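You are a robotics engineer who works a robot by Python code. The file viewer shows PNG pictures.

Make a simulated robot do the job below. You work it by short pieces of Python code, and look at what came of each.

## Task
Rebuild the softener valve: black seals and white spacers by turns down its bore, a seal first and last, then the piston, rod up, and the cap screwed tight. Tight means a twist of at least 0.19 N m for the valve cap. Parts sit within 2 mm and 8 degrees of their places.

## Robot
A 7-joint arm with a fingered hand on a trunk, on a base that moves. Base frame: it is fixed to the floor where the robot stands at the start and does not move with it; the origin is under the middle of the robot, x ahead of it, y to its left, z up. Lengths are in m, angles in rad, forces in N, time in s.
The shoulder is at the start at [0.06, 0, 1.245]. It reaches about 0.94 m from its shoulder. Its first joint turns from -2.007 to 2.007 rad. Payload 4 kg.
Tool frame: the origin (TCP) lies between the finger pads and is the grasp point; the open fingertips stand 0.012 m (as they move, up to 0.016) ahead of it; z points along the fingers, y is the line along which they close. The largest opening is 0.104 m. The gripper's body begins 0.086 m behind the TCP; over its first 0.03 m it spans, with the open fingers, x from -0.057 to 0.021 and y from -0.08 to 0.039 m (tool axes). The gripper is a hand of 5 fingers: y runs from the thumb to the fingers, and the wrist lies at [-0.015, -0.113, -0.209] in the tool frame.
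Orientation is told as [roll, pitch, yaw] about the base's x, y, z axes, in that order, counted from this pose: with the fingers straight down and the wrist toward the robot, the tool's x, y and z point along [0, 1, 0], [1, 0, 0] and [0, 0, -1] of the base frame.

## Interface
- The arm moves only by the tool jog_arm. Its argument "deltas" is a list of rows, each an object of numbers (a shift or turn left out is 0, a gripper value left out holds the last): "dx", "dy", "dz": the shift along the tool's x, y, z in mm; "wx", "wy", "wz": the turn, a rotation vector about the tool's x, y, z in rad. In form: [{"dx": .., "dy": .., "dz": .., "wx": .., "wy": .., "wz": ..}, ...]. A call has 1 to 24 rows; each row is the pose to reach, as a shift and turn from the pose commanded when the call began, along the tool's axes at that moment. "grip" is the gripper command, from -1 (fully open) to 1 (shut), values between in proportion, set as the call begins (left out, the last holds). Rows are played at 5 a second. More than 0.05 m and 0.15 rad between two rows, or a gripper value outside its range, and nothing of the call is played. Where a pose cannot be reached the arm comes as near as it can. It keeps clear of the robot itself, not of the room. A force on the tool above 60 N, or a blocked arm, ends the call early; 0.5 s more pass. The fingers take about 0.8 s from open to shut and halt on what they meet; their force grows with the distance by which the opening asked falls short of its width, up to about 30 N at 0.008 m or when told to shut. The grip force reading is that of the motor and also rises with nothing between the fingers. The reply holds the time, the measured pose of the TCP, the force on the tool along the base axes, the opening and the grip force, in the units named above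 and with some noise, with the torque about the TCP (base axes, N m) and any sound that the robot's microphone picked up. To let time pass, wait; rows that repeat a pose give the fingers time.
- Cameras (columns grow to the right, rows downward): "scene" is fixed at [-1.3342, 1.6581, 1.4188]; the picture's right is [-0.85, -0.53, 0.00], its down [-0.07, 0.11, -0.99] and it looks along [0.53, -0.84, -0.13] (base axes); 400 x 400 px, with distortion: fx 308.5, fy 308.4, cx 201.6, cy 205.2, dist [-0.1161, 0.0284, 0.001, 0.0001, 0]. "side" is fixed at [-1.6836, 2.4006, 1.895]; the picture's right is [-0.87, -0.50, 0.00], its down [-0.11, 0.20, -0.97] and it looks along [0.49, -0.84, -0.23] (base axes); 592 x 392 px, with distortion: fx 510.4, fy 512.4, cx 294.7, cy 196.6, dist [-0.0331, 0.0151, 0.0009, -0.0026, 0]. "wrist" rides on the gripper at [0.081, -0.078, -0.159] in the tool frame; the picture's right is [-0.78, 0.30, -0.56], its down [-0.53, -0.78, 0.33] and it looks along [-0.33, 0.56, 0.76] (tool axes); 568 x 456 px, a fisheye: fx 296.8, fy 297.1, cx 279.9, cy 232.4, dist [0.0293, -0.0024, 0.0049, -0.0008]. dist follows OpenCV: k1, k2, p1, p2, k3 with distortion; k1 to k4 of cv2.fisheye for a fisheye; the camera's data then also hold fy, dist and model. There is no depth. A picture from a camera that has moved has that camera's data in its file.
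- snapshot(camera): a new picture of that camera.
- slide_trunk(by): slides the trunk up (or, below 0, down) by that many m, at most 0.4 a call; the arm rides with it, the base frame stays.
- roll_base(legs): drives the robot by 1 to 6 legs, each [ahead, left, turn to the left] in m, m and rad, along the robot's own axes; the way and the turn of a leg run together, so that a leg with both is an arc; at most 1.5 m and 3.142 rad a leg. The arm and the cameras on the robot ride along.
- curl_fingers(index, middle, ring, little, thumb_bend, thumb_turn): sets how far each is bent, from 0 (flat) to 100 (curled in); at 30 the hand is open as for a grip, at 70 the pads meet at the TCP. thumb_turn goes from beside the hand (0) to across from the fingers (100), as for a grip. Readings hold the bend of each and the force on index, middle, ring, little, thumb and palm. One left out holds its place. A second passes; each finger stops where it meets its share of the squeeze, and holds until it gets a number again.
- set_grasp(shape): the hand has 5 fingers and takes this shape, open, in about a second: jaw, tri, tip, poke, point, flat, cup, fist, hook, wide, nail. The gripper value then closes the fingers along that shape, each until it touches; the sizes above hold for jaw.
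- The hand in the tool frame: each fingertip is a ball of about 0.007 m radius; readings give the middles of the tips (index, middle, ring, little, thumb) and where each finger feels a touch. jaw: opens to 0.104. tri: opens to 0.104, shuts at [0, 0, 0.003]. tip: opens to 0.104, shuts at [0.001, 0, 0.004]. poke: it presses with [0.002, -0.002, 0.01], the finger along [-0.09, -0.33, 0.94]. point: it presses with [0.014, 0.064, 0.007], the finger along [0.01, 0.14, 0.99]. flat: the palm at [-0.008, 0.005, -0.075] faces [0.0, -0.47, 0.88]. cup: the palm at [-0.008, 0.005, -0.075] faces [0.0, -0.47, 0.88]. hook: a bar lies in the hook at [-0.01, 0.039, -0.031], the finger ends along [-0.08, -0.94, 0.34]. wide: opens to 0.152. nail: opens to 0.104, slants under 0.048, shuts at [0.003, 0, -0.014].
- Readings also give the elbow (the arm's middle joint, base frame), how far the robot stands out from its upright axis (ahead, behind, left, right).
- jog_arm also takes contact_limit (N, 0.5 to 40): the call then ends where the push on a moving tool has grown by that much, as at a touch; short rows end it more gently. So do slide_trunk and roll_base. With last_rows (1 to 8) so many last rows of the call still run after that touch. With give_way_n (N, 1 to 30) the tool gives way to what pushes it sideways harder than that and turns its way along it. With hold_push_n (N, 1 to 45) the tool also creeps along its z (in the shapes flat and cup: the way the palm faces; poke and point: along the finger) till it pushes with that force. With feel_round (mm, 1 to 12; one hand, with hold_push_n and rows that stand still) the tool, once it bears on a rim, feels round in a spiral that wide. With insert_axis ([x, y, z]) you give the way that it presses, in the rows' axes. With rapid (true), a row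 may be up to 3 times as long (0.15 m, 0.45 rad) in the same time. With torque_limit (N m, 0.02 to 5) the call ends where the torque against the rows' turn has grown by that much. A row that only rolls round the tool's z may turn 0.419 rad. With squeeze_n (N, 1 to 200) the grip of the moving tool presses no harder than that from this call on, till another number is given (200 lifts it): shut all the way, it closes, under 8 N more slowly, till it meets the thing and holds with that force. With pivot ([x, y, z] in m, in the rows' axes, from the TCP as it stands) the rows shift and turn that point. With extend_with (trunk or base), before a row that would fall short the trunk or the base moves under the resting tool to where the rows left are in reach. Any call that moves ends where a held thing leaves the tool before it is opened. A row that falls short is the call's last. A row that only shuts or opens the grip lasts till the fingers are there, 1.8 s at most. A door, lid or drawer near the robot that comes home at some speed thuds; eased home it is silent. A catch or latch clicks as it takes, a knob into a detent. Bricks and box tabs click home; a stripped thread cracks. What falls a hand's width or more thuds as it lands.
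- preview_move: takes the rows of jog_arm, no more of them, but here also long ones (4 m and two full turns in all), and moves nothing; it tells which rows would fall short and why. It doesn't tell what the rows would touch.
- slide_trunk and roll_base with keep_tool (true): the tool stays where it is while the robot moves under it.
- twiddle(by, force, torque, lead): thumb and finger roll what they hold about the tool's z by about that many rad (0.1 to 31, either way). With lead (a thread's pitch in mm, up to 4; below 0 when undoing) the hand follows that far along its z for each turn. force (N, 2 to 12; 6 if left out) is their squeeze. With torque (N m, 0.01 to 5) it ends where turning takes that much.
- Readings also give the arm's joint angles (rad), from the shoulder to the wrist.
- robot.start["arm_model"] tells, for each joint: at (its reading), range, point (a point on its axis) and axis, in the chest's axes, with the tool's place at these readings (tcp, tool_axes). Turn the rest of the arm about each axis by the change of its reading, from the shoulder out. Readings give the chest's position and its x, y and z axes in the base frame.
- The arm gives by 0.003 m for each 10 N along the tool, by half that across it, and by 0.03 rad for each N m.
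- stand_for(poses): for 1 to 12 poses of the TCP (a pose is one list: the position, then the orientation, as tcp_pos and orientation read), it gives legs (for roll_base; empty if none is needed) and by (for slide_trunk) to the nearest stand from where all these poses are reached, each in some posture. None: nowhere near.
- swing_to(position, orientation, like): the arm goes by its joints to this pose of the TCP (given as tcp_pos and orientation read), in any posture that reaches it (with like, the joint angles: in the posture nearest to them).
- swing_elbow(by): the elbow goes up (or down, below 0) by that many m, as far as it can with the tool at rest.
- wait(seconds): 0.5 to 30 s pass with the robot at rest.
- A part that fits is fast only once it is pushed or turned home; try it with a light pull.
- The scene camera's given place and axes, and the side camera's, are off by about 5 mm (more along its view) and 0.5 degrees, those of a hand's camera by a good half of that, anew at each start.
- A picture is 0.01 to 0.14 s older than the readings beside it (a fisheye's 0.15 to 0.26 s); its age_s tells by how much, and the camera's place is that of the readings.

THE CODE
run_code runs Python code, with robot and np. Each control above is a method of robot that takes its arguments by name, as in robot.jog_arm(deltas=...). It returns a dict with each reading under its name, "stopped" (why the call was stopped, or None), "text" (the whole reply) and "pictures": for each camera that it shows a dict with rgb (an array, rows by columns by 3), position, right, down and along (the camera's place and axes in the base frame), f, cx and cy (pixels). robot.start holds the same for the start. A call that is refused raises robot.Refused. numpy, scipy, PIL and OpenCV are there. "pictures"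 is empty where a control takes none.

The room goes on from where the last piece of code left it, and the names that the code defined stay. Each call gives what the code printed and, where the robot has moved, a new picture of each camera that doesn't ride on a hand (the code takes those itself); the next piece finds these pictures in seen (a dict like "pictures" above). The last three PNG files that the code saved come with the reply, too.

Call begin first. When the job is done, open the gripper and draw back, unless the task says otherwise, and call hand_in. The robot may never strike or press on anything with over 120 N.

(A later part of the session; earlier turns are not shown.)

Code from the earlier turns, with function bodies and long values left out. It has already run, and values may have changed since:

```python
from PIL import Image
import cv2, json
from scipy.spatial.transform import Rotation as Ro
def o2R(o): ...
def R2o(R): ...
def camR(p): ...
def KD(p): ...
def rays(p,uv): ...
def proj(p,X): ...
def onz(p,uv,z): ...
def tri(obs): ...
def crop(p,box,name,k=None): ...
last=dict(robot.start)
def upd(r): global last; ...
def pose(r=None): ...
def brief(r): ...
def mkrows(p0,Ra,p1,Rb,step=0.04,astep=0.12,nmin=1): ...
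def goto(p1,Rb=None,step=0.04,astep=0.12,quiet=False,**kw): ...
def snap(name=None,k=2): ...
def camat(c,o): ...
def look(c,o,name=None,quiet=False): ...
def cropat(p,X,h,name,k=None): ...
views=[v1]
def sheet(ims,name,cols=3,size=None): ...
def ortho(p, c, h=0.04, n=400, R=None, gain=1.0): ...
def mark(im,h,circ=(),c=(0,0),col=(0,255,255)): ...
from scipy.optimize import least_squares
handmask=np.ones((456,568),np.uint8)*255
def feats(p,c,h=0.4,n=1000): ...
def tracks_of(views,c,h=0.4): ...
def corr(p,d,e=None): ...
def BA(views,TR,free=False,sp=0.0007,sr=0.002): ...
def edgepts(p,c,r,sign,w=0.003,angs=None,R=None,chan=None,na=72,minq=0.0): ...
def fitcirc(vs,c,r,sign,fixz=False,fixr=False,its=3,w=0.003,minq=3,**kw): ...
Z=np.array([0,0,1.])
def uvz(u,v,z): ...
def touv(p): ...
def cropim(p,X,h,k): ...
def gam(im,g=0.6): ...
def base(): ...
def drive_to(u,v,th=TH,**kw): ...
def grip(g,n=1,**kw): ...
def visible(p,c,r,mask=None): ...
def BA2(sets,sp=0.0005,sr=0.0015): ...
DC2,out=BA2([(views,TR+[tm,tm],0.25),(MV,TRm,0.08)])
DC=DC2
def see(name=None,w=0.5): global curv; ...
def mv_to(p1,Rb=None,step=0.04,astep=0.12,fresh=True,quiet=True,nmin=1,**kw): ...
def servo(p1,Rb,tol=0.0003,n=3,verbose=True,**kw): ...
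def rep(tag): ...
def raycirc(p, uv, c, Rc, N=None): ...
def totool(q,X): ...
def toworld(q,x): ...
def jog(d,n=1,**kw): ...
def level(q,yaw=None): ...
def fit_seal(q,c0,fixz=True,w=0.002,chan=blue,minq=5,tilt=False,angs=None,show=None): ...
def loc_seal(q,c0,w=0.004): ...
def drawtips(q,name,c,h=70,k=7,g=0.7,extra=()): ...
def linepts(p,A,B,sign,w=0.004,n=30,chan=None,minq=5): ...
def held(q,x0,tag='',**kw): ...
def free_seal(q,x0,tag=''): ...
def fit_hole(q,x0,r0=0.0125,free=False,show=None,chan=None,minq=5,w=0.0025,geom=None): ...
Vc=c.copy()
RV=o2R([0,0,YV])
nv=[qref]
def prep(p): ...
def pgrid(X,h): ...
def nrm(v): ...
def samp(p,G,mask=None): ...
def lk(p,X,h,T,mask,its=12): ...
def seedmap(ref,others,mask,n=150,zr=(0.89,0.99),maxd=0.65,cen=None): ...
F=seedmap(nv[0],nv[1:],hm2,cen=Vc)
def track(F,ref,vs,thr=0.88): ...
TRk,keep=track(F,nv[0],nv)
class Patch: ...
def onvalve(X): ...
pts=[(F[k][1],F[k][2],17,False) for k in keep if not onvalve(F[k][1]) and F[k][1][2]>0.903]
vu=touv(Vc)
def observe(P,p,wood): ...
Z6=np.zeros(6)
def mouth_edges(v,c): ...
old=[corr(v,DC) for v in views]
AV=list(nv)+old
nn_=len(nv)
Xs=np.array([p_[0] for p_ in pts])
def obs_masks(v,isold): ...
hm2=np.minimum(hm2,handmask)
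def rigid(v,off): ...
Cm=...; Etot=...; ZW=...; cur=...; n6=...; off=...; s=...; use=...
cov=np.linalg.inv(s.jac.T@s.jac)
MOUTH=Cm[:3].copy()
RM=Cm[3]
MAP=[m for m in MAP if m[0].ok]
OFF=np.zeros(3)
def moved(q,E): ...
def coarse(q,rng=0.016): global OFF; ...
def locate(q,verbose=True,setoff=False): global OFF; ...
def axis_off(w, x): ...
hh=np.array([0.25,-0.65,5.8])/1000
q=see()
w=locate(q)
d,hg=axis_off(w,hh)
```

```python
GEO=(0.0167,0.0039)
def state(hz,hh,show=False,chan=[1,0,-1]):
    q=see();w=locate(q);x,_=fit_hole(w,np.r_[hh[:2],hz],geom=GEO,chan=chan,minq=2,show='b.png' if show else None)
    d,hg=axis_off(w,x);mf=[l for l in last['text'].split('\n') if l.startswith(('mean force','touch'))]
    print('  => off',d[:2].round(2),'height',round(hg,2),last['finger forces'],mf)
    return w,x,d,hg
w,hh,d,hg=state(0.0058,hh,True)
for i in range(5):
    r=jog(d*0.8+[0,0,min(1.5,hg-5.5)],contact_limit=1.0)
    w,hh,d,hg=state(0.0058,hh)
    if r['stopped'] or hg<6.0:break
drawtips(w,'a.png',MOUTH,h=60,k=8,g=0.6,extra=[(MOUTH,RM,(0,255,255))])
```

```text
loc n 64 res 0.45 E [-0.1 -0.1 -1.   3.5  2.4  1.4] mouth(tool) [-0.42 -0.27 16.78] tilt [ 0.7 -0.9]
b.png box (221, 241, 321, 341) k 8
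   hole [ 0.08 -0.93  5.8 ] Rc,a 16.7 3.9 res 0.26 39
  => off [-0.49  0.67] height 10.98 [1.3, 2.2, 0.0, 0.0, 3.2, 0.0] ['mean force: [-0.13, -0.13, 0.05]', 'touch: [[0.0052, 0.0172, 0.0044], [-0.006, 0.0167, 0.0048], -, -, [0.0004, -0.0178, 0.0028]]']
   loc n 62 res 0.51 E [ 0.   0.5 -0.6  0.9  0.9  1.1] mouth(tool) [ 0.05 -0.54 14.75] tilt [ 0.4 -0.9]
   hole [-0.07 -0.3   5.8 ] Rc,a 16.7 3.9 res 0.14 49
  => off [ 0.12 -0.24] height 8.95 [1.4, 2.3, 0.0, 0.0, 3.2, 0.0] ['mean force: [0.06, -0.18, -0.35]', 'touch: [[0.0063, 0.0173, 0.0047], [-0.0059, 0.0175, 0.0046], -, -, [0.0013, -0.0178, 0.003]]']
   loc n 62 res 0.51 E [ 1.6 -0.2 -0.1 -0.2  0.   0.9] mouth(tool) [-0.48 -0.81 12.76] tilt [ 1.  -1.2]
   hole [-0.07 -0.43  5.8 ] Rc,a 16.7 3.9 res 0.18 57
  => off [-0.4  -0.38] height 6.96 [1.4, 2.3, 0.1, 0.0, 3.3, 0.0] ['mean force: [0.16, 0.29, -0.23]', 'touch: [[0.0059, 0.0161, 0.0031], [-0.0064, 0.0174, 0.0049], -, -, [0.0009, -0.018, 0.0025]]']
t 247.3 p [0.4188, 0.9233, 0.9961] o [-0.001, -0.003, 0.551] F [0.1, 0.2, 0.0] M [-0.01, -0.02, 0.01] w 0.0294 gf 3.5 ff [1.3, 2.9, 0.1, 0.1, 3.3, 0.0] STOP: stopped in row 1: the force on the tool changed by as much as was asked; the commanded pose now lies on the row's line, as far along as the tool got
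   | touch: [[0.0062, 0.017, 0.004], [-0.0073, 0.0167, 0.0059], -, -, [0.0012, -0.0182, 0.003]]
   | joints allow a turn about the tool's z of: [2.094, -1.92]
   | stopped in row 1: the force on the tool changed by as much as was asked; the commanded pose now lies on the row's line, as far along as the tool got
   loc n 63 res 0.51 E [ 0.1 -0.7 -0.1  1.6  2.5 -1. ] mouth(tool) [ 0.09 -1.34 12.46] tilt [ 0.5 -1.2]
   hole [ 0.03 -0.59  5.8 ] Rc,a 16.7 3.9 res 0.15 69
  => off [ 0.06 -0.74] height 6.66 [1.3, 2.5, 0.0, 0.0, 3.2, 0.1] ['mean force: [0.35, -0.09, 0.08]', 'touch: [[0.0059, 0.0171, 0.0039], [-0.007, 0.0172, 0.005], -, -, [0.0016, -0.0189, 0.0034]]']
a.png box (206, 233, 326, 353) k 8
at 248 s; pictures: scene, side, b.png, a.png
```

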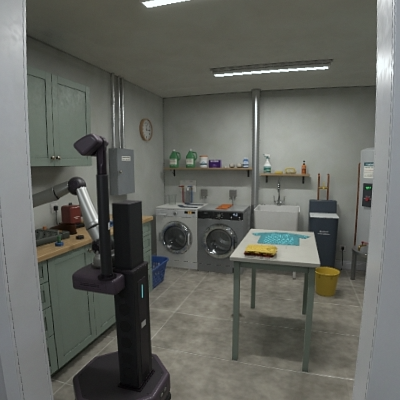

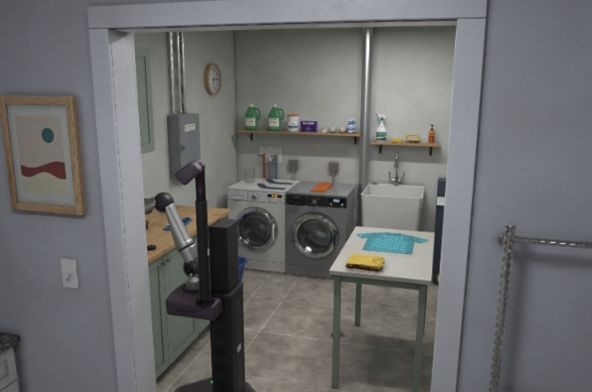

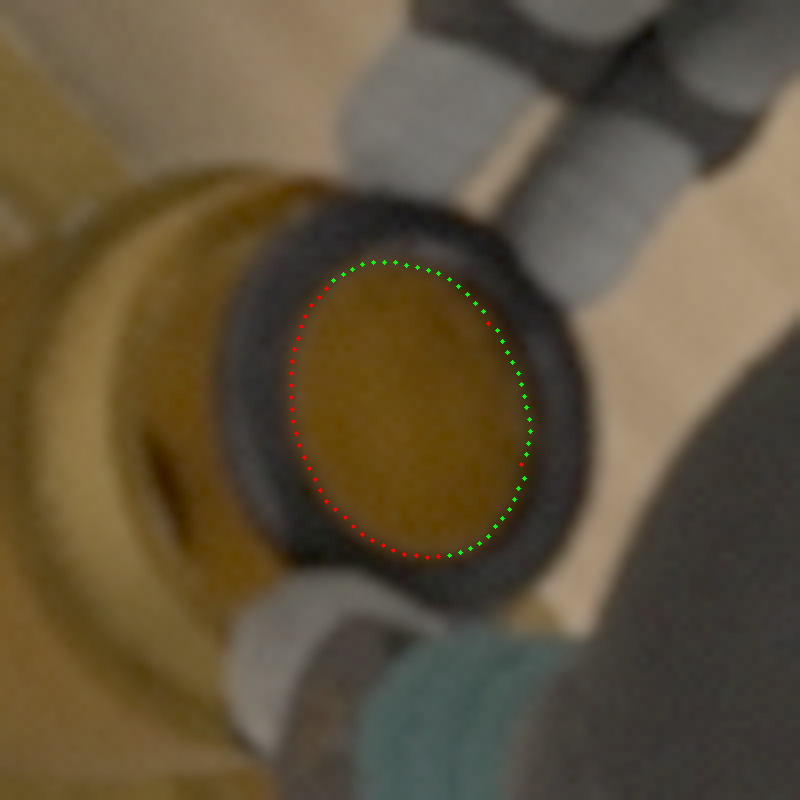

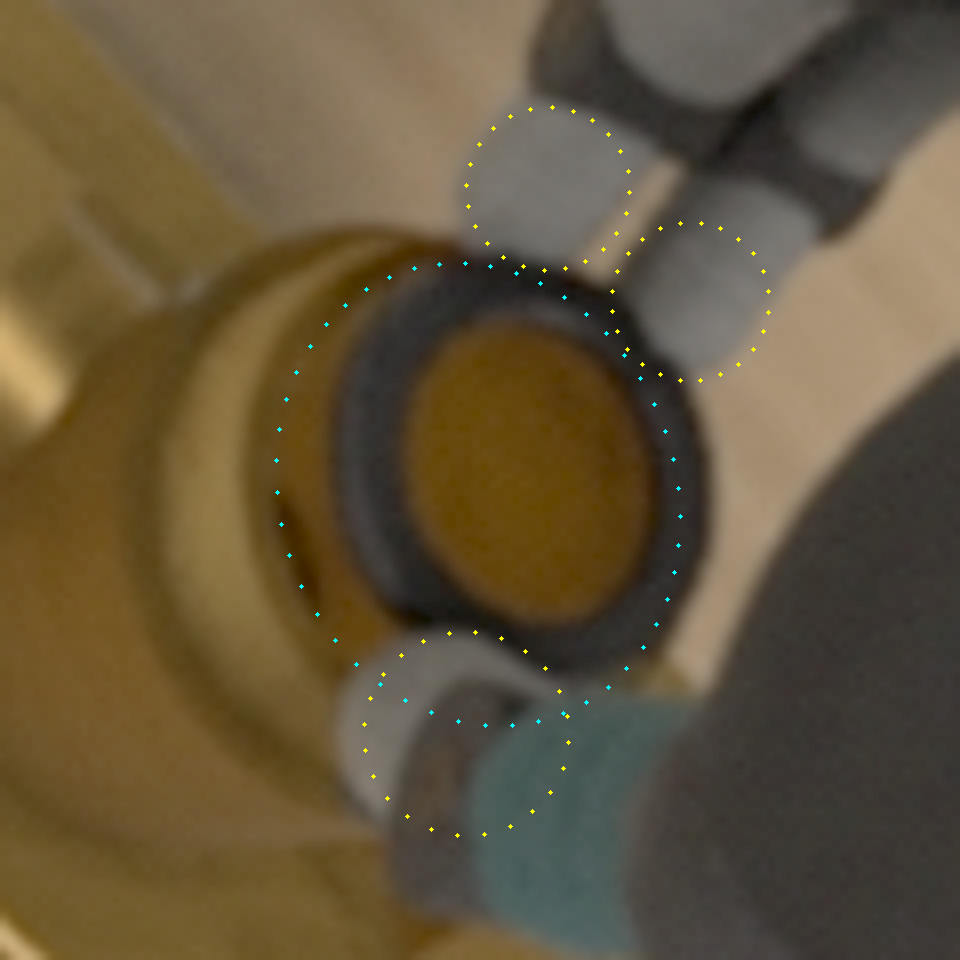

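```python
def fit_hole2(q,x0,a=0.0039,Rc=0.0166,r0=0.0125,chan=None,minq=2,w=0.002,show=None,sign=-1,angs=None):
    x=np.array(x0,float)
    for it in range(2):
        e=edgepts(q,toworld(q,x),r0,sign,w,chan=chan,minq=minq,angs=angs)
        s=least_squares(lambda p:(raycirc(q,e[:,:2],toworld(q,np.r_[p[:2],x0[2]]),p[2])-a)/0.00025,np.r_[x[:2],Rc],loss='cauchy',x_scale=.001);x=np.r_[s.x[:2],x0[2]];Rc=s.x[2]
    if show:
        box,k=cropat(q,toworld(q,x),50,show,8);im=gam(np.array(Image.open(show)),0.6).copy()
        for (u,v),rr in zip(e[:,:2],s.fun): cv2.circle(im,(int((u-box[0]+.5)*k),int((v-box[1]+.5)*k)),2,(0,255,0) if abs(rr)<1.2 else (255,0,0),-1)
        Image.fromarray(im).save(show)
    return x,Rc,np.median(np.abs(s.fun))*.25,int((np.abs(s.fun)<1.2).sum())
def state(hh,show=False):
    q=see();w=locate(q)
    x,Rc,m,n=fit_hole2(w,hh,chan=[1,0,-1],show='b.png' if show else None);x2,Rc2,m2,n2=fit_hole2(w,hh,chan=[1,0,0])
    print('   hole',(x*1000).round(2),round(Rc*1000,2),round(m,2),n,'| red',(x2*1000).round(2),round(Rc2*1000,2),round(m2,2),n2)
    x=(x+x2)/2
    d,hg=axis_off(w,x)
    print('  => off',d[:2].round(2),'height',round(hg,2),last['finger forces'])
    return w,x,d,hg
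w,hh,d,hg=state(hh)
for i in range(10):
    e=d+[-0.15,0.05,hg-7.0]
    if np.abs(e[:2]).max()<0.22 and abs(e[2])<0.45:break
    jog(e*0.8);w,hh,d,hg=state(hh)
w,hh,d,hg=state(hh,True)
```

```text
loc n 63 res 0.43 E [ 0.1 -0.6  0.   1.5  2.7 -0.9] mouth(tool) [ 0.07 -1.38 12.54] tilt [ 0.5 -1.1]
   hole [ 0.07 -0.61  5.8 ] 16.52 0.06 72 | red [ 0.18 -0.73  5.8 ] 16.46 0.07 64
  => off [-0.05 -0.7 ] height 6.74 [1.2, 2.5, 0.0, 0.0, 3.4, 0.1]
   loc n 63 res 0.64 E [ 0.7 -0.2 -0.7  2.6  1.5  1.9] mouth(tool) [-0.46 -0.64 12.66] tilt [ 1.2 -1.4]
   hole [ 0.08 -0.59  5.8 ] 16.49 0.06 72 | red [ 0.16 -0.71  5.8 ] 16.46 0.09 64
  => off [-0.57  0.02] height 6.86 [1.3, 2.4, 0.1, 0.0, 3.1, 0.0]
   loc n 62 res 0.49 E [ 0.6  0.1 -0.7  1.9  1.4  1.7] mouth(tool) [-0.08 -0.83 12.79] tilt [ 0.7 -0.9]
   hole [ 0.08 -0.6   5.8 ] 16.5 0.07 72 | red [ 0.16 -0.75  5.8 ] 16.42 0.07 64
  => off [-0.19 -0.15] height 6.99 [1.3, 2.4, 0.0, 0.0, 3.1, 0.0]
   loc n 62 res 0.54 E [ 0.3 -0.5 -0.4  2.   0.8  1. ] mouth(tool) [ 0.32 -0.13 12.86] tilt [ 0.6 -1.3]
   hole [ 0.02 -0.61  5.8 ] 16.53 0.08 72 | red [ 0.13 -0.75  5.8 ] 16.47 0.06 62
  => off [0.24 0.56] height 7.06 [1.3, 2.4, 0.1, 0.1, 3.2, 0.0]
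   loc n 63 res 0.47 E [ 0.4  0.3 -0.1  1.6 -0.1  0.6] mouth(tool) [ 0.37 -1.25 12.95] tilt [ 0.5 -1.4]
   hole [ 0.06 -0.67  5.8 ] 16.46 0.08 70 | red [ 0.15 -0.8   5.8 ] 16.44 0.08 63
  => off [ 0.27 -0.51] height 7.15 [1.3, 2.5, 0.1, 0.1, 3.2, 0.0]
   loc n 62 res 0.55 E [ 0.5  0.2 -0.1  1.7  0.   0.8] mouth(tool) [ 0.45 -1.24 12.97] tilt [ 0.7 -1.3]
   hole [ 0.08 -0.63  5.8 ] 16.5 0.09 72 | red [ 0.16 -0.81  5.8 ] 16.44 0.1 66
  => off [ 0.34 -0.51] height 7.18 [1.3, 2.3, 0.0, 0.1, 3.3, 0.0]
   loc n 63 res 0.44 E [ 0.4  0.3 -0.1  1.7 -0.2  0.7] mouth(tool) [ 0.39 -1.21 12.94] tilt [ 0.5 -1.4]
   hole [ 0.09 -0.61  5.8 ] 16.51 0.06 71 | red [ 0.18 -0.78  5.8 ] 16.45 0.09 64
  => off [ 0.26 -0.5 ] height 7.14 [1.3, 2.4, 0.0, 0.1, 3.1, 0.0]
   loc n 61 res 0.57 E [ 0.5 -0.3 -0.4  0.4 -0.2 -0.6] mouth(tool) [-0.07 -0.47 13.12] tilt [ 1.  -1.3]
   hole [ 0.05 -0.6   5.8 ] 16.5 0.08 72 | red [ 0.14 -0.73  5.8 ] 16.46 0.08 64
  => off [-0.16  0.21] height 7.32 [1.3, 2.4, 0.0, 0.0, 3.2, 0.0]
   loc n 63 res 0.52 E [ 1.5 -0.8 -1.   1.   2.4  1.7] mouth(tool) [ 0.26 -0.74 12.48] tilt [ 0.7 -1.9]
   hole [ 0.09 -0.61  5.8 ] 16.53 0.07 72 | red [ 0.17 -0.72  5.8 ] 16.47 0.08 64
  => off [ 0.14 -0.06] height 6.68 [1.4, 3.3, 0.0, 0.0, 3.3, 0.1]
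   loc n 63 res 0.52 E [ 1.5 -0.7 -1.   0.8  2.4  1.6] mouth(tool) [ 0.21 -0.78 12.48] tilt [ 0.5 -1.7]
b.png box (222, 241, 322, 341) k 8
   hole [ 0.1  -0.64  5.8 ] 16.49 0.06 72 | red [ 0.16 -0.74  5.8 ] 16.49 0.09 63
  => off [ 0.09 -0.08] height 6.68 [1.4, 3.2, 0.0, 0.0, 3.3, 0.0]
at 256 s; pictures: scene, side, b.png
```

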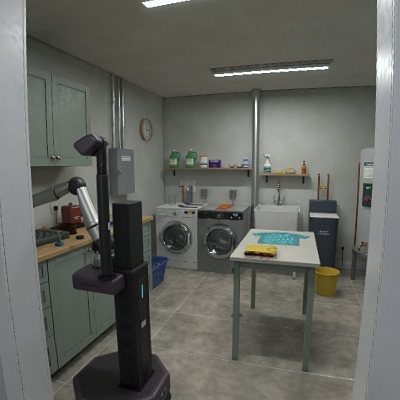

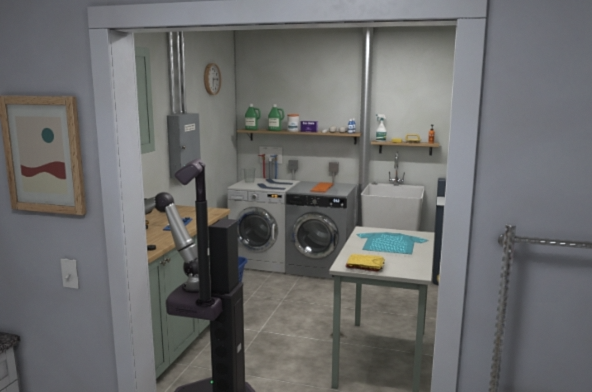

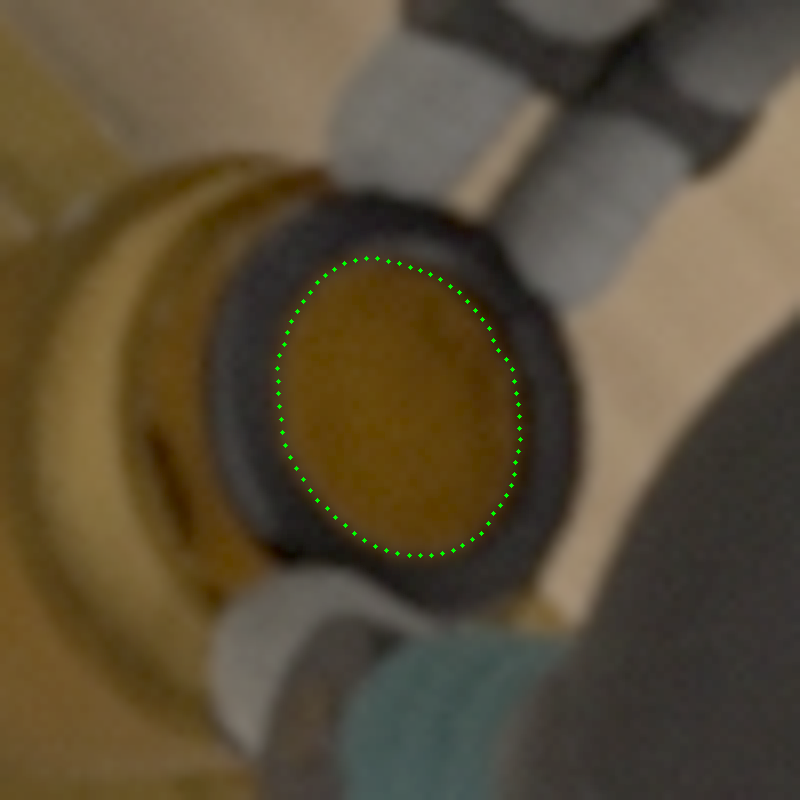

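```python
def lookdown(name='a.png',hgt=36):
    global ld
    q=see(w=0);mv_to(MOUTH-OFF+[0,0,0.036]+(q['tp']-MOUTH+OFF)*[1,1,0],RV)
    mv_to(MOUTH-OFF+RV@np.array([-81,78,-hgt])/1000,RV);a=see(w=0.6)
    mv_to(MOUTH-OFF+RV@np.array([-50,50,-hgt])/1000,RV);b=see(w=0.6)
    ld=[locate(a),locate(b)]
    sheet([gam(ortho(v,MOUTH,h=0.028,n=700),0.55) for v in ld],name,cols=2)
ok=False
for i in range(14):
    e=d+[-0.1,0.05,hg-7.1]
    if np.abs(e[:2]).max()<0.25 and -0.25<e[2]<0.5 and last['finger forces'][1]<2.8:ok=True;break
    jog(e*0.7);w,hh,d,hg=state(hh)
if ok:
    r=grip(0.2,1);brief(r);q=see();drawtips(locate(q),'b.png',MOUTH,h=60,k=8,g=0.6)
    lookdown()
```

```text
loc n 61 res 0.45 E [ 0.5 -0.3 -0.7  0.7  2.3  1.1] mouth(tool) [-0.07 -0.93 12.59] tilt [ 0.4 -1. ]
   hole [ 0.09 -0.61  5.8 ] 16.52 0.1 71 | red [ 0.17 -0.72  5.8 ] 16.48 0.09 64
  => off [-0.2  -0.25] height 6.79 [1.4, 2.6, 0.0, 0.1, 3.3, 0.0]
   loc n 63 res 0.54 E [ 0.4 -0.2 -0.8  1.1  2.3  1.2] mouth(tool) [-0.3  -0.99 12.56] tilt [ 0.9 -1.3]
   hole [ 0.04 -0.6   5.8 ] 16.51 0.06 72 | red [ 0.15 -0.71  5.8 ] 16.46 0.07 62
  => off [-0.39 -0.33] height 6.76 [1.4, 2.4, 0.0, 0.0, 3.3, 0.0]
   loc n 63 res 0.55 E [ 0.3 -0.  -0.6  0.8  2.2 -1.1] mouth(tool) [-0.01 -0.25 13.86] tilt [-0.  -0.6]
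   hole [ 0.07 -0.59  5.8 ] 16.53 0.08 70 | red [ 0.16 -0.73  5.8 ] 16.48 0.08 65
  => off [-0.12  0.41] height 8.06 [1.3, 2.4, 0.0, 0.0, 3.2, 0.0]
   loc n 62 res 0.52 E [ 1.  -0.4  0.4  2.1  1.   1.2] mouth(tool) [ 0.7  -0.67 12.35] tilt [ 0.9 -1.9]
   hole [ 0.08 -0.61  5.8 ] 16.5 0.07 72 | red [ 0.16 -0.72  5.8 ] 16.47 0.08 64
  => off [0.58 0.01] height 6.54 [1.3, 3.0, 0.0, 0.1, 3.3, 0.1]
   loc n 62 res 0.54 E [ 1.  -0.4  0.5  1.7  1.2  1.2] mouth(tool) [ 0.72 -0.71 12.47] tilt [ 0.7 -1.6]
   hole [ 0.09 -0.62  5.8 ] 16.52 0.06 72 | red [ 0.15 -0.74  5.8 ] 16.47 0.06 64
  => off [ 0.61 -0.02] height 6.67 [1.4, 3.0, 0.0, 0.0, 3.3, 0.0]
   loc n 62 res 0.56 E [-0.4 -0.1 -1.1  1.6  0.   1.3] mouth(tool) [ 0.28 -0.93 12.53] tilt [ 0.3 -1.1]
   hole [ 0.06 -0.6   5.8 ] 16.54 0.06 72 | red [ 0.17 -0.73  5.8 ] 16.46 0.08 65
  => off [ 0.17 -0.25] height 6.73 [1.2, 2.5, 0.0, 0.1, 3.3, 0.0]
   loc n 61 res 0.41 E [-0.3  0.  -1.   1.6  0.3  1.4] mouth(tool) [ 0.09 -0.98 12.61] tilt [ 0.6 -1. ]
   hole [ 0.07 -0.58  5.8 ] 16.5 0.07 72 | red [ 0.15 -0.72  5.8 ] 16.45 0.08 64
  => off [-0.02 -0.32] height 6.81 [1.3, 2.4, 0.0, 0.0, 3.3, 0.1]
   loc n 61 res 0.42 E [-0.3  0.  -1.   1.5  0.2  1.4] mouth(tool) [ 0.11 -0.96 12.62] tilt [ 0.4 -1. ]
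   hole [ 0.05 -0.59  5.8 ] 16.5 0.06 72 | red [ 0.12 -0.74  5.8 ] 16.46 0.08 61
  => off [ 0.03 -0.29] height 6.82 [1.3, 2.4, 0.0, 0.0, 3.3, 0.0]
   loc n 63 res 0.57 E [-0.3 -0.8 -0.2  3.5  1.4  1.5] mouth(tool) [ 0.45 -0.21 13.71] tilt [ 0.2 -1.1]
   hole [ 0.08 -0.59  5.8 ] 16.51 0.08 69 | red [ 0.15 -0.73  5.8 ] 16.46 0.11 64
  => off [0.34 0.45] height 7.91 [1.4, 2.4, 0.0, 0.0, 3.2, 0.0]
   loc n 63 res 0.54 E [-0.3 -0.8 -0.2  3.4  1.4  1.5] mouth(tool) [ 0.42 -0.24 13.64] tilt [ 0.3 -1.2]
   hole [ 0.08 -0.63  5.8 ] 16.5 0.07 70 | red [ 0.14 -0.75  5.8 ] 16.45 0.08 65
  => off [0.32 0.46] height 7.84 [1.3, 2.4, 0.1, 0.0, 3.3, 0.0]
   loc n 63 res 0.54 E [ 0.1  0.4 -0.4  0.5  0.9  1.2] mouth(tool) [-0.02 -1.53 12.67] tilt [ 0.7 -1.3]
   hole [ 0.11 -0.6   5.8 ] 16.49 0.07 72 | red [ 0.19 -0.73  5.8 ] 16.45 0.07 64
  => off [-0.17 -0.86] height 6.87 [1.2, 2.4, 0.1, 0.0, 3.3, 0.1]
   loc n 61 res 0.57 E [ 1.3 -0.8 -1.1  1.3 -0.   0.4] mouth(tool) [-0.66 -0.77 12.84] tilt [ 0.6 -1.2]
   hole [ 0.07 -0.62  5.8 ] 16.49 0.07 72 | red [ 0.14 -0.72  5.8 ] 16.43 0.07 63
  => off [-0.76 -0.1 ] height 7.04 [1.4, 2.4, 0.0, 0.0, 3.3, 0.0]
   loc n 64 res 0.54 E [ 1.1 -0.8 -0.5  2.1 -0.2 -0.5] mouth(tool) [ 0.81 -1.06 12.87] tilt [ 0.7 -1.2]
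   hole [ 0.09 -0.62  5.8 ] 16.49 0.06 69 | red [ 0.17 -0.76  5.8 ] 16.43 0.07 60
  => off [ 0.69 -0.36] height 7.07 [1.3, 2.4, 0.1, 0.0, 3.3, 0.0]
   loc n 63 res 0.55 E [ 0.9 -0.9 -0.8  1.6  1.5 -1.2] mouth(tool) [ 0.33 -0.46 12.48] tilt [ 0.2 -2.2]
   hole [ 0.06 -0.62  5.8 ] 16.52 0.06 72 | red [ 0.15 -0.76  5.8 ] 16.44 0.07 64
  => off [0.23 0.24] height 6.67 [1.2, 3.5, 0.0, 0.1, 3.2, 0.0]
at 269 s; pictures: scene, side
```

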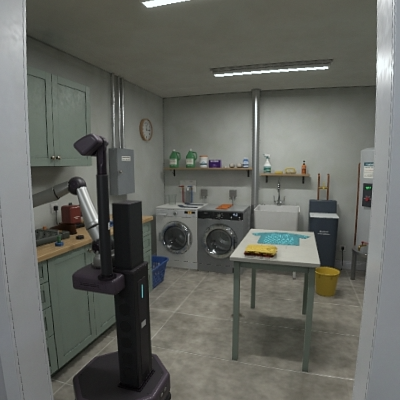

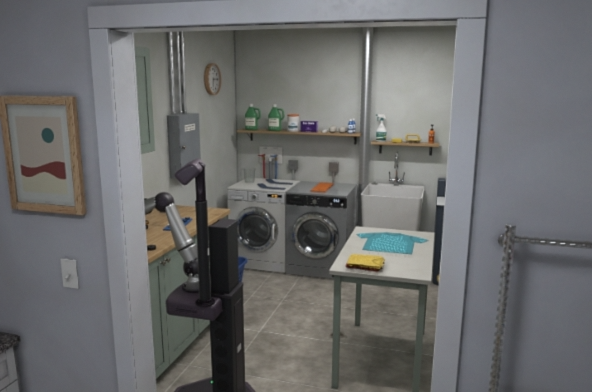

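```python
def centre(hh,hlo,hhi,tol=0.35,n=30,bias=(-0.1,0.05),fmax=None,statef=None,verbose=False):
    import io,contextlib
    statef=statef or state
    for i in range(n):
        with contextlib.redirect_stdout(io.StringIO()): w,hh,d,hg=statef(hh)
        e=d+[bias[0],bias[1],hg-(hlo+hhi)/2]
        good=np.hypot(*e[:2])<tol+0.005*i and hlo<hg<hhi and (fmax is None or all(a<b for a,b in zip(last['finger forces'],fmax)))
        if verbose or good:print(i,'off',d[:2].round(2),'h',round(hg,2),'x',(hh*1000).round(2),last['finger forces'])
        if good:return True,w,hh,d,hg
        jog(e*(0.6 if np.abs(e).max()<1.5 else 0.85))
    return False,w,hh,d,hg
ok,w,hh,d,hg=centre(hh,6.7,7.9,fmax=[1.8,2.8,1,1,3.8],verbose=True)
if ok:
    r=grip(0.2,1);brief(r);q=see();drawtips(locate(q),'b.png',MOUTH,h=60,k=8,g=0.6)
    lookdown()
```

```text
0 off [0.13 0.29] h 6.66 x [ 0.11 -0.66  5.8 ] [1.3, 3.5, 0.0, 0.0, 3.2, 0.1]
1 off [0.1  0.29] h 6.66 x [ 0.1  -0.68  5.8 ] [1.2, 3.8, 0.1, 0.0, 3.2, 0.0]
2 off [-0.23  0.18] h 6.76 x [ 0.12 -0.64  5.8 ] [1.3, 2.7, 0.0, 0.0, 3.3, 0.0]
3 off [ 0.02 -0.1 ] h 6.81 x [ 0.13 -0.68  5.8 ] [1.4, 2.4, 0.0, 0.1, 3.3, 0.1]
t 273.7 p [0.419, 0.923, 0.9968] o [-0.001, -0.003, 0.551] F [0.0, 1.4, -0.3] M [-0.04, 0.0, -0.01] w 0.0407 gf 0.0 ff [0.1, 0.0, 0.0, 0.0, 0.0, 0.0]  
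   | mean force: [-0.15, 0.09, -0.01]
   | joints allow a turn about the tool's z of: [2.094, -1.92]
   loc n 63 res 0.47 E [-0.2 -0.9 -1.3  0.9  0.9  1. ] mouth(tool) [ 0.14 -0.83 12.66] tilt [ 0.5 -1.2]
b.png box (206, 233, 326, 353) k 8
   loc n 40 res 1.11 E [-1.2  0.8 -0.4 -3.5  3.4 -0.5] mouth(tool) [ 78.09 -77.3   38.71] tilt [-4.4  4.4]
   loc n 50 res 0.55 E [-0.1  1.3 -0.3  0.2 -0.1  0. ] mouth(tool) [ 51.16 -49.89  34.01] tilt [6.1 3. ]
at 279 s; pictures: scene, side, b.png, a.png
```

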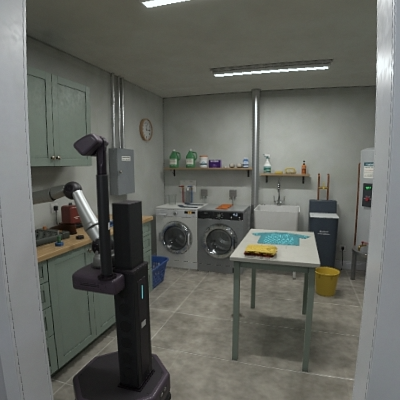

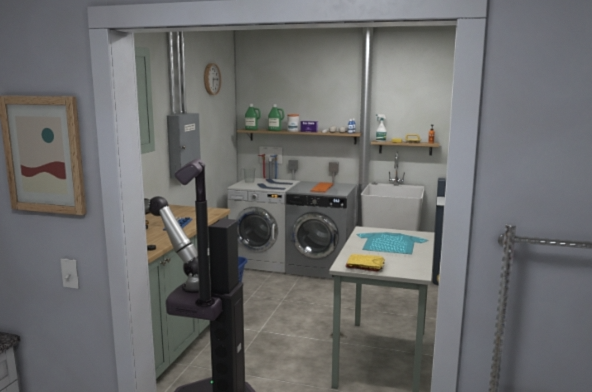

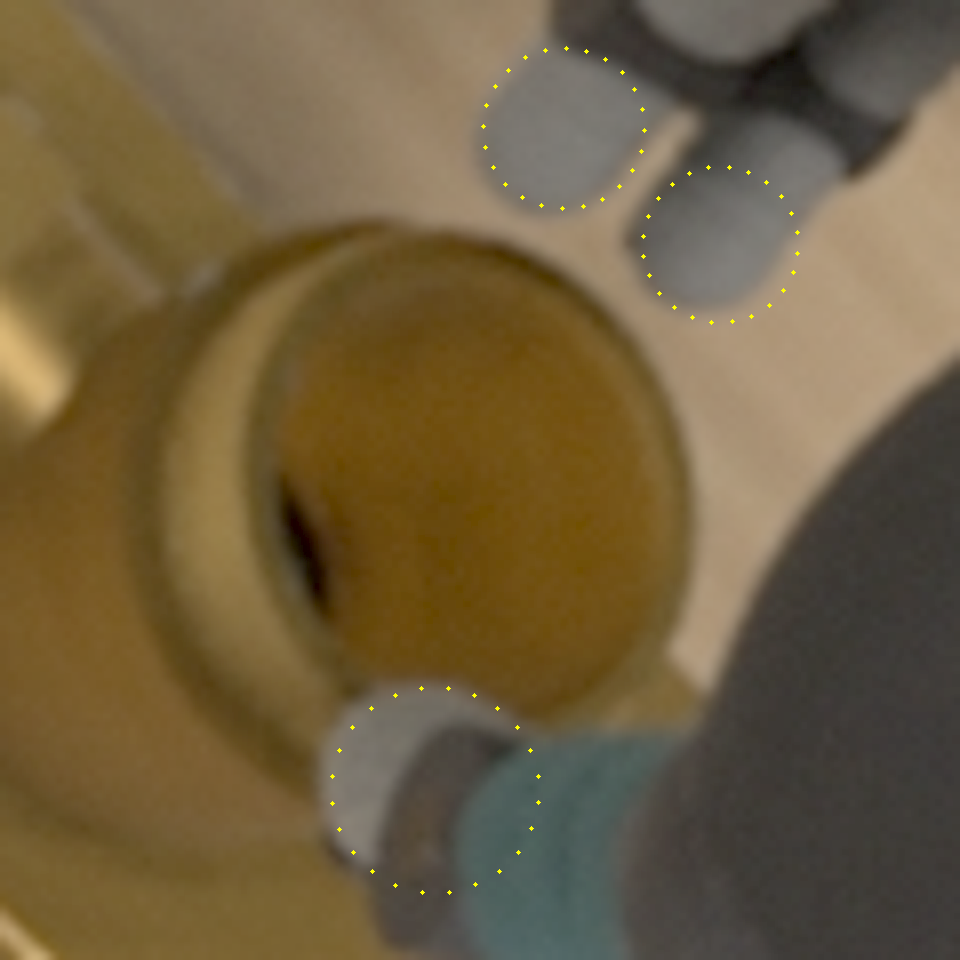

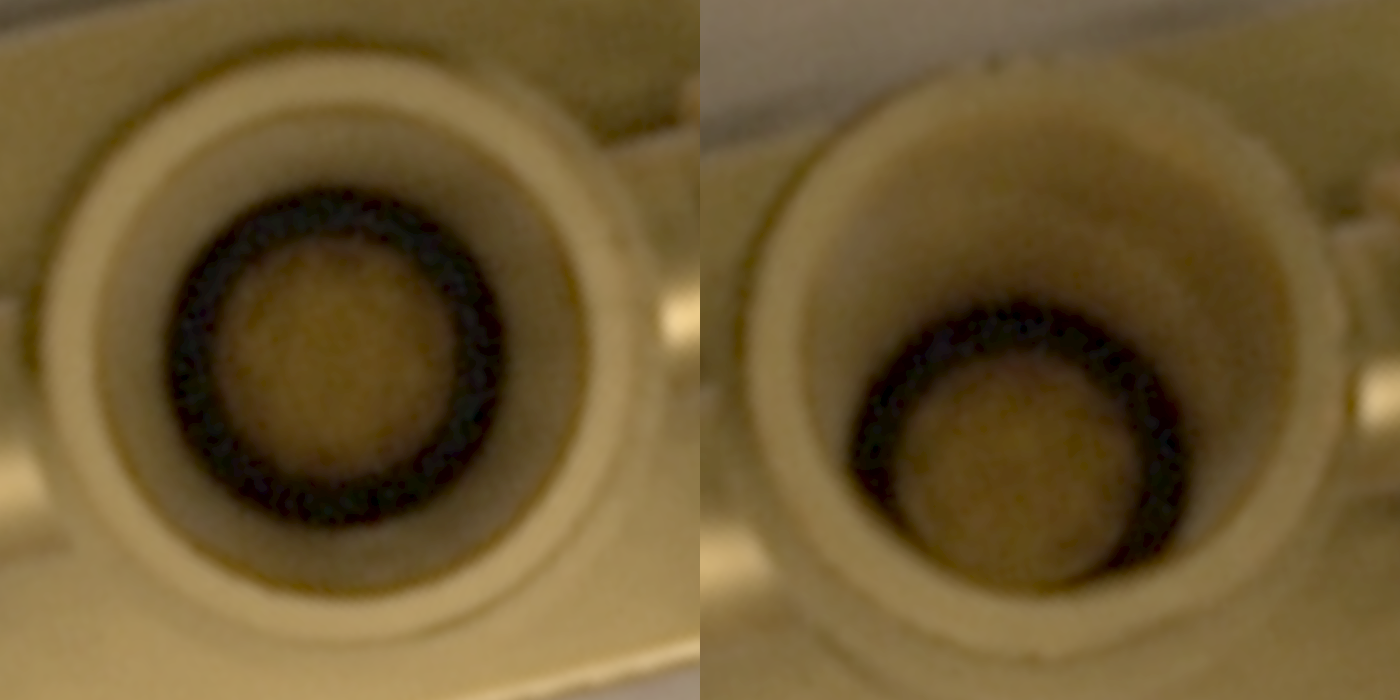

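```python
def snapmouth(v):
    c=MOUTH.copy()
    for it in range(2):
        e=mouth_edges(v,c);s=least_squares(lambda x:(np.linalg.norm(onz(v,e,MOUTH[2])[:,:2]-x,axis=1)-RM)/0.0002,c[:2],loss='soft_l1',x_scale=0.001);c=np.r_[s.x,MOUTH[2]]
    return moved(v,np.r_[MOUTH-c,0,0,0])
def measure_top(z0,r0,sign,w=0.003):
    vs=[snapmouth(v) for v in ld]
    def ins(v,e): return np.linalg.norm(onz(v,e[:,:2],MOUTH[2])[:,:2]-MOUTH[:2],axis=1)<RM-0.002
    x=np.array([MOUTH[0],MOUTH[1],z0,r0,0,0])
    for it in range(3):
        N=Ro.from_rotvec([x[4],x[5],0]).as_matrix()
        E=[edgepts(v,x[:3],x[3],sign,w if it==0 else 0.002,R=N,minq=2) for v in vs];E=[e[ins(v,e)] for v,e in zip(vs,E)]
        def f(x):
            n=Ro.from_rotvec([x[4],x[5],0]).as_matrix()[:,2];o=[]
            for v,e in zip(vs,E):
                d=rays(v,e[:,:2]);X=v['position']+d*(((x[:3]-v['position'])@n)/(d@n))[:,None];o.append((np.linalg.norm(X-x[:3],axis=1)-x[3])/0.0002)
            return np.concatenate(o+[x[4:]/0.2])
        s=least_squares(f,x,loss='soft_l1',x_scale=[.001]*4+[.05,.05]);x=s.x
    print('top part: off',((x[:2]-MOUTH[:2])*1000).round(2),'depth under rim',round((MOUTH[2]-x[2])*1000,1),'r',round(x[3]*1000,2),'tilt deg',np.degrees(x[4:]).round(1),'res',round(np.median(np.abs(s.fun))*.2,2))
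    return x
measure_top(0.912,0.0127,-1)
def to_mat():
    mv_to(uvz(0.58,0.70,1.10),[0,0,0.42]);drive_to(0.02,-0.38)
def to_valve():
    mv_to(uvz(0.58,-0.32,1.10),[0,0,0.42]);drive_to(0.01,0.62)
to_mat()
SEAL=out[1][1][:5].copy();SPAC=out[1][1][5:].copy()
grip(0.0,1)
mv_to(SPAC[0]+[0,0,0.05],[0,0,0.42]);q=see('w.png');print(last['joint angles'])
print(fitcirc([q],SPAC[0],0.0132,1,fixz=True,w=0.004))
```

```text
top part: off [-0.15 -0.26] depth under rim 65.8 r 12.7 tilt deg [5.8 5.2] res 0.11
t 285.2 p [0.6529, -0.1245, 1.1019] o [0.001, 0.004, 0.419] F [0.2, -1.1, 0.3] M [0.01, 0.03, 0.0] w 0.0407 gf 0.1 ff [0.0, 0.1, 0.0, 0.0, 0.1, 0.1]  
   base [ 0.0285 -0.3751  0.    ] 0.265
[0.192, 0.579, 0.482, 1.37, -0.422, 0.62, 0.243]
(array([ 0.7481, -0.0933,  0.9262]), np.float64(0.013228594334178695), np.float64(0.10812650415133793), 72)
at 288 s; pictures: scene, side, w.png
```

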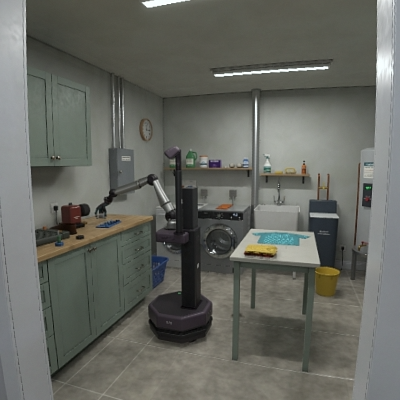

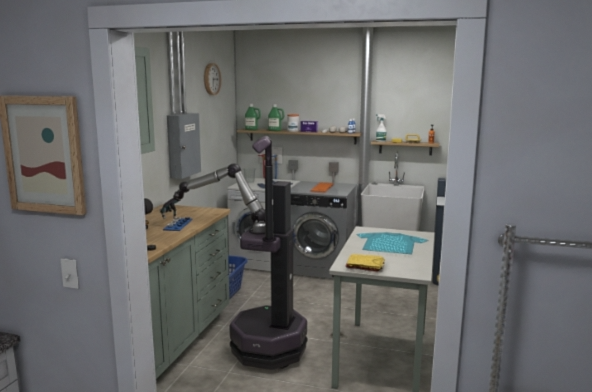

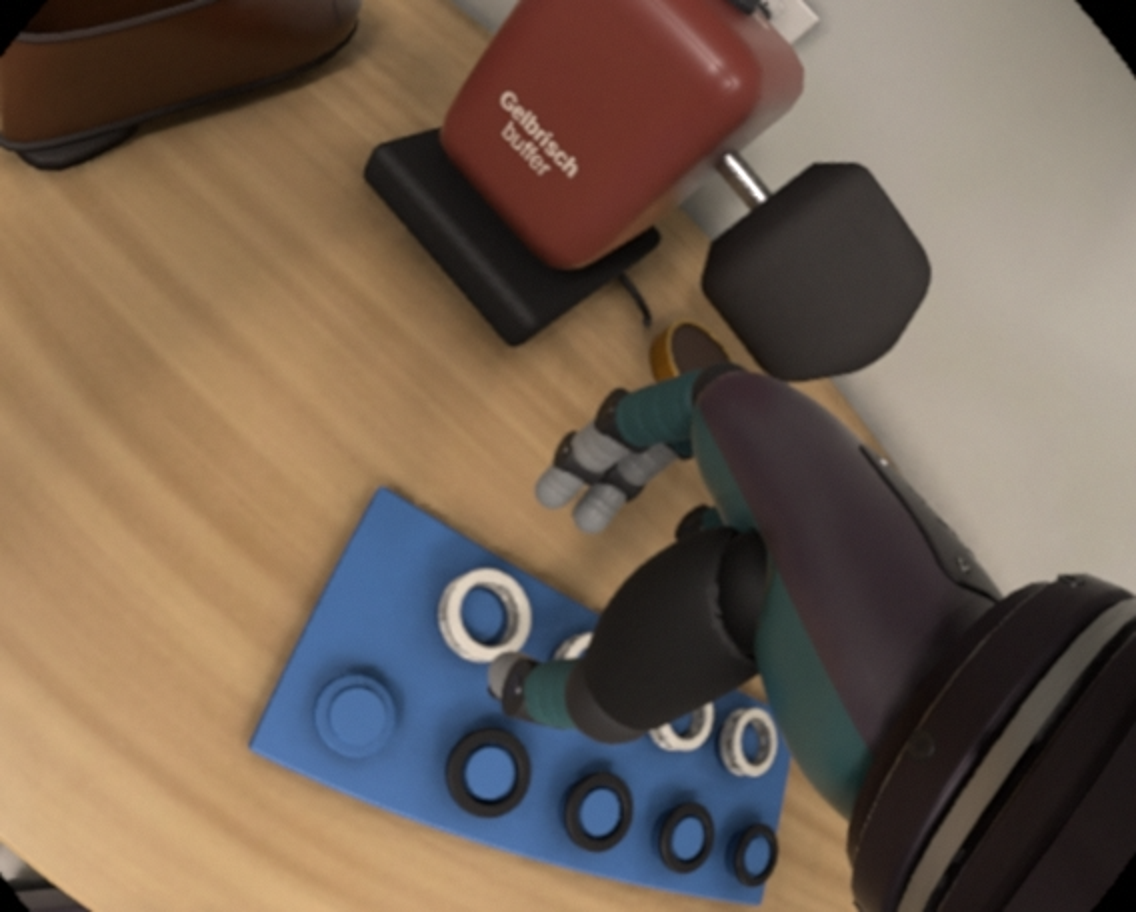

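```python
def fit_sp(q,x0,free,w=0.002,show=None,chan=[0,0,1],tilt=False):
    # top face of a spacer: inner edge (all round) and outer edge (far side), tool frame
    c=toworld(q,x0);z0=c[2];p=np.r_[c,0,0,0]
    for it in range(3):
        N=Ro.from_rotvec([p[4],p[5],0]).as_matrix()
        d=q['position']-p[:3];an=np.arctan2(d[1],d[0]);ww=w if it==0 else 0.0013
        ei=edgepts(q,p[:3],0.01323,1,ww,chan=chan,minq=8,R=N);eo=edgepts(q,p[:3],0.01877,-1,ww,chan=chan,minq=8,R=N)
        ei=ei[np.cos(ei[:,3]-an)>-0.25];eo=eo[np.cos(eo[:,3]-an)<0.1]
        def f(p):
            cc=np.r_[p[:2],p[2] if free else z0];n=Ro.from_rotvec([p[4],p[5],0]).as_matrix()[:,2] if tilt else Z;o=[]
            for e,r in((ei,0.01323-p[3]),(eo,0.01877+p[3])):
                d=rays(q,e[:,:2]);X=q['position']+d*(((cc-q['position'])@n)/(d@n))[:,None];o.append((np.linalg.norm(X-cc,axis=1)-r)/0.00015)
            return np.concatenate(o+[[p[3]/0.0002]])
        s=least_squares(f,p,loss='cauchy',x_scale=[.001]*4+[.05,.05]);p=s.x
        if not free:p[2]=z0
    if show:
        box,k=cropat(q,p[:3],50,show,8);im=gam(np.array(Image.open(show)),0.8).copy()
        for (u,v),rr in zip(np.r_[ei,eo][:,:2],s.fun): cv2.circle(im,(int((u-box[0]+.5)*k),int((v-box[1]+.5)*k)),2,(0,200,0) if abs(rr)<2 else (255,0,0),-1)
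        Image.fromarray(im).save(show)
    x=totool(q,p[:3])
    print('   sp',(x*1000).round(2),'worldz',round(p[2],4),'bias',round(p[3]*1000,2),'tilt',np.degrees(p[4:]).round(1),'res',round(np.median(np.abs(s.fun))*.15,2),int((np.abs(s.fun)<2).sum()),'/',len(s.fun))
    return x
TS=np.array([-0.2,-0.7,2.0])
c=fitcirc([q],SPAC[0],0.0132,1,fixz=True,w=0.004)[0];x=totool(q,c)
d=x*1000-TS-[0,0,18];jog(np.r_[d,level(q,0.42)],n=2);q=see()
x=totool(q,fitcirc([q],c,0.0132,1,fixz=True,w=0.003)[0]);x=fit_sp(q,x,True)
print(fitcirc([q],toworld(q,x),0.01323,1,fixr=True,w=0.0015))
d=x*1000-TS-[0,0,3];jog(d,n=2,contact_limit=3);q=see();x=fit_sp(q,totool(q,fitcirc([q],c,0.0132,1,fixz=True,w=0.003)[0]),True,show='a.png')
print(fitcirc([q],toworld(q,x),0.01323,1,fixr=True,w=0.0015))
```

```text
sp [ 0.77  0.78 18.13] worldz 0.9275 bias -0.22 tilt [0. 0.] res 0.04 78 / 80
(array([ 0.7474, -0.0936,  0.9285]), 0.01323, np.float64(0.07407188292209502), 71)
a.png box (220, 238, 320, 338) k 8
   sp [1.97 0.16 4.9 ] worldz 0.9267 bias -0.19 tilt [0. 0.] res 0.08 80 / 81
(array([ 0.7477, -0.0932,  0.9272]), 0.01323, np.float64(0.09553725315363316), 72)
at 291 s; pictures: scene, side, a.png
```

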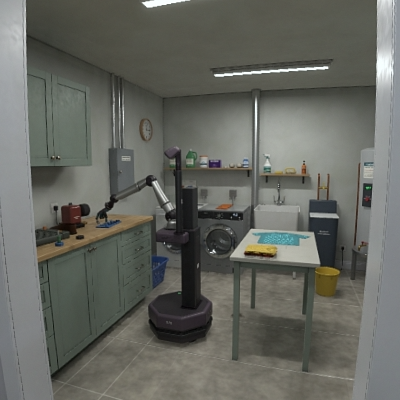

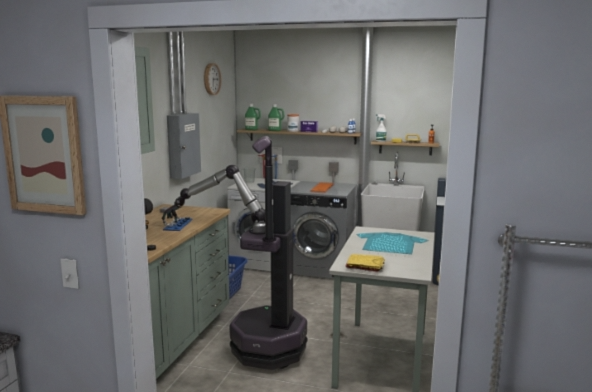

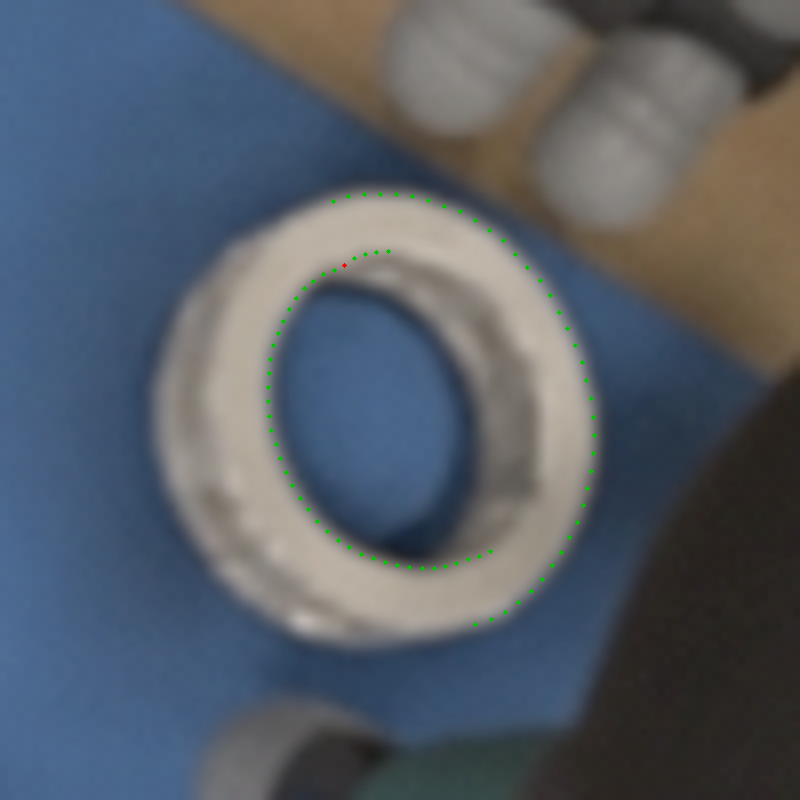

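```python
def zread(q,zw): return ((q['tp'][2]+q['r']['tcp_pos'][2])/2-zw)
def align_sp(x,zw):
    dz=[]
    for i in range(7):
        d=x*1000-TS
        if i and np.abs(d[:2]).max()<0.65 and abs(d[2])<0.5:break
        jog(d*0.8);q=see();x=fit_sp(q,x-d*0.8/1000,True,w=0.0022);dz.append(zread(q,zw)-x[2])
    print('  reading-minus-size mm',(np.array(dz)*1000).round(2))
    z=x[2]+0.4*np.clip(np.mean(dz),-0.001,0.001)
    cam=totool(q,q['position']);return cam+(x-cam)*(z-cam[2])/(x[2]-cam[2])
xp=align_sp(x,0.9262);print(xp)
r=grip(1,1,squeeze_n=3);q=see();brief(last);h=fit_sp(q,xp,False);fit_sp(q,h,True,tilt=True)
jog([0,0,-12],n=3);q=see();h=fit_sp(q,h,False,show='a.png');fit_sp(q,h,True,tilt=True);print(last['finger forces'])
```

```text
sp [ 0.64 -0.85  1.66] worldz 0.9284 bias -0.25 tilt [0. 0.] res 0.06 78 / 81
   sp [0.35 0.04 3.  ] worldz 0.9273 bias -0.2 tilt [0. 0.] res 0.06 75 / 81
   sp [-0.22 -0.83  1.15] worldz 0.9276 bias -0.23 tilt [0. 0.] res 0.06 76 / 81
   sp [-0.6  -0.91  1.49] worldz 0.9277 bias -0.14 tilt [0. 0.] res 0.06 79 / 81
   sp [-0.46 -1.14  1.81] worldz 0.9276 bias -0.2 tilt [0. 0.] res 0.05 78 / 81
  reading-minus-size mm [1.81 0.53 1.3  1.49 1.37]
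[-0.0007 -0.0009  0.0022]
t 298.2 p [0.7489, -0.0924, 0.9294] o [0.0, 0.0, 0.422] F [-0.3, -0.1, -0.7] M [0.0, -0.03, -0.01] w 0.0314 gf 2.6 ff [2.3, 1.7, 0.0, 0.1, 3.6, 0.0]  
   | mean force: [-0.04, -0.05, 0.44]
   | touch: [[0.006, 0.0169, 0.0032], [-0.0065, 0.0181, 0.0033], -, -, [0.0004, -0.0181, 0.0032]]
   sp [-0.7  -0.63  2.21] worldz 0.9272 bias -0.22 tilt [0. 0.] res 0.16 61 / 80
   sp [-0.84 -0.49  2.49] worldz 0.9269 bias -0.22 tilt [0.1 1.2] res 0.1 68 / 80
a.png box (226, 241, 326, 341) k 8
   sp [-0.91 -0.67  2.21] worldz 0.9386 bias -0.23 tilt [0. 0.] res 0.25 49 / 79
   sp [-1.01 -0.51  2.56] worldz 0.9383 bias -0.25 tilt [1.1 1.4] res 0.11 68 / 80
[2.3, 1.6, 0.1, 0.0, 3.7, 0.0]
at 300 s; pictures: scene, side, a.png
```

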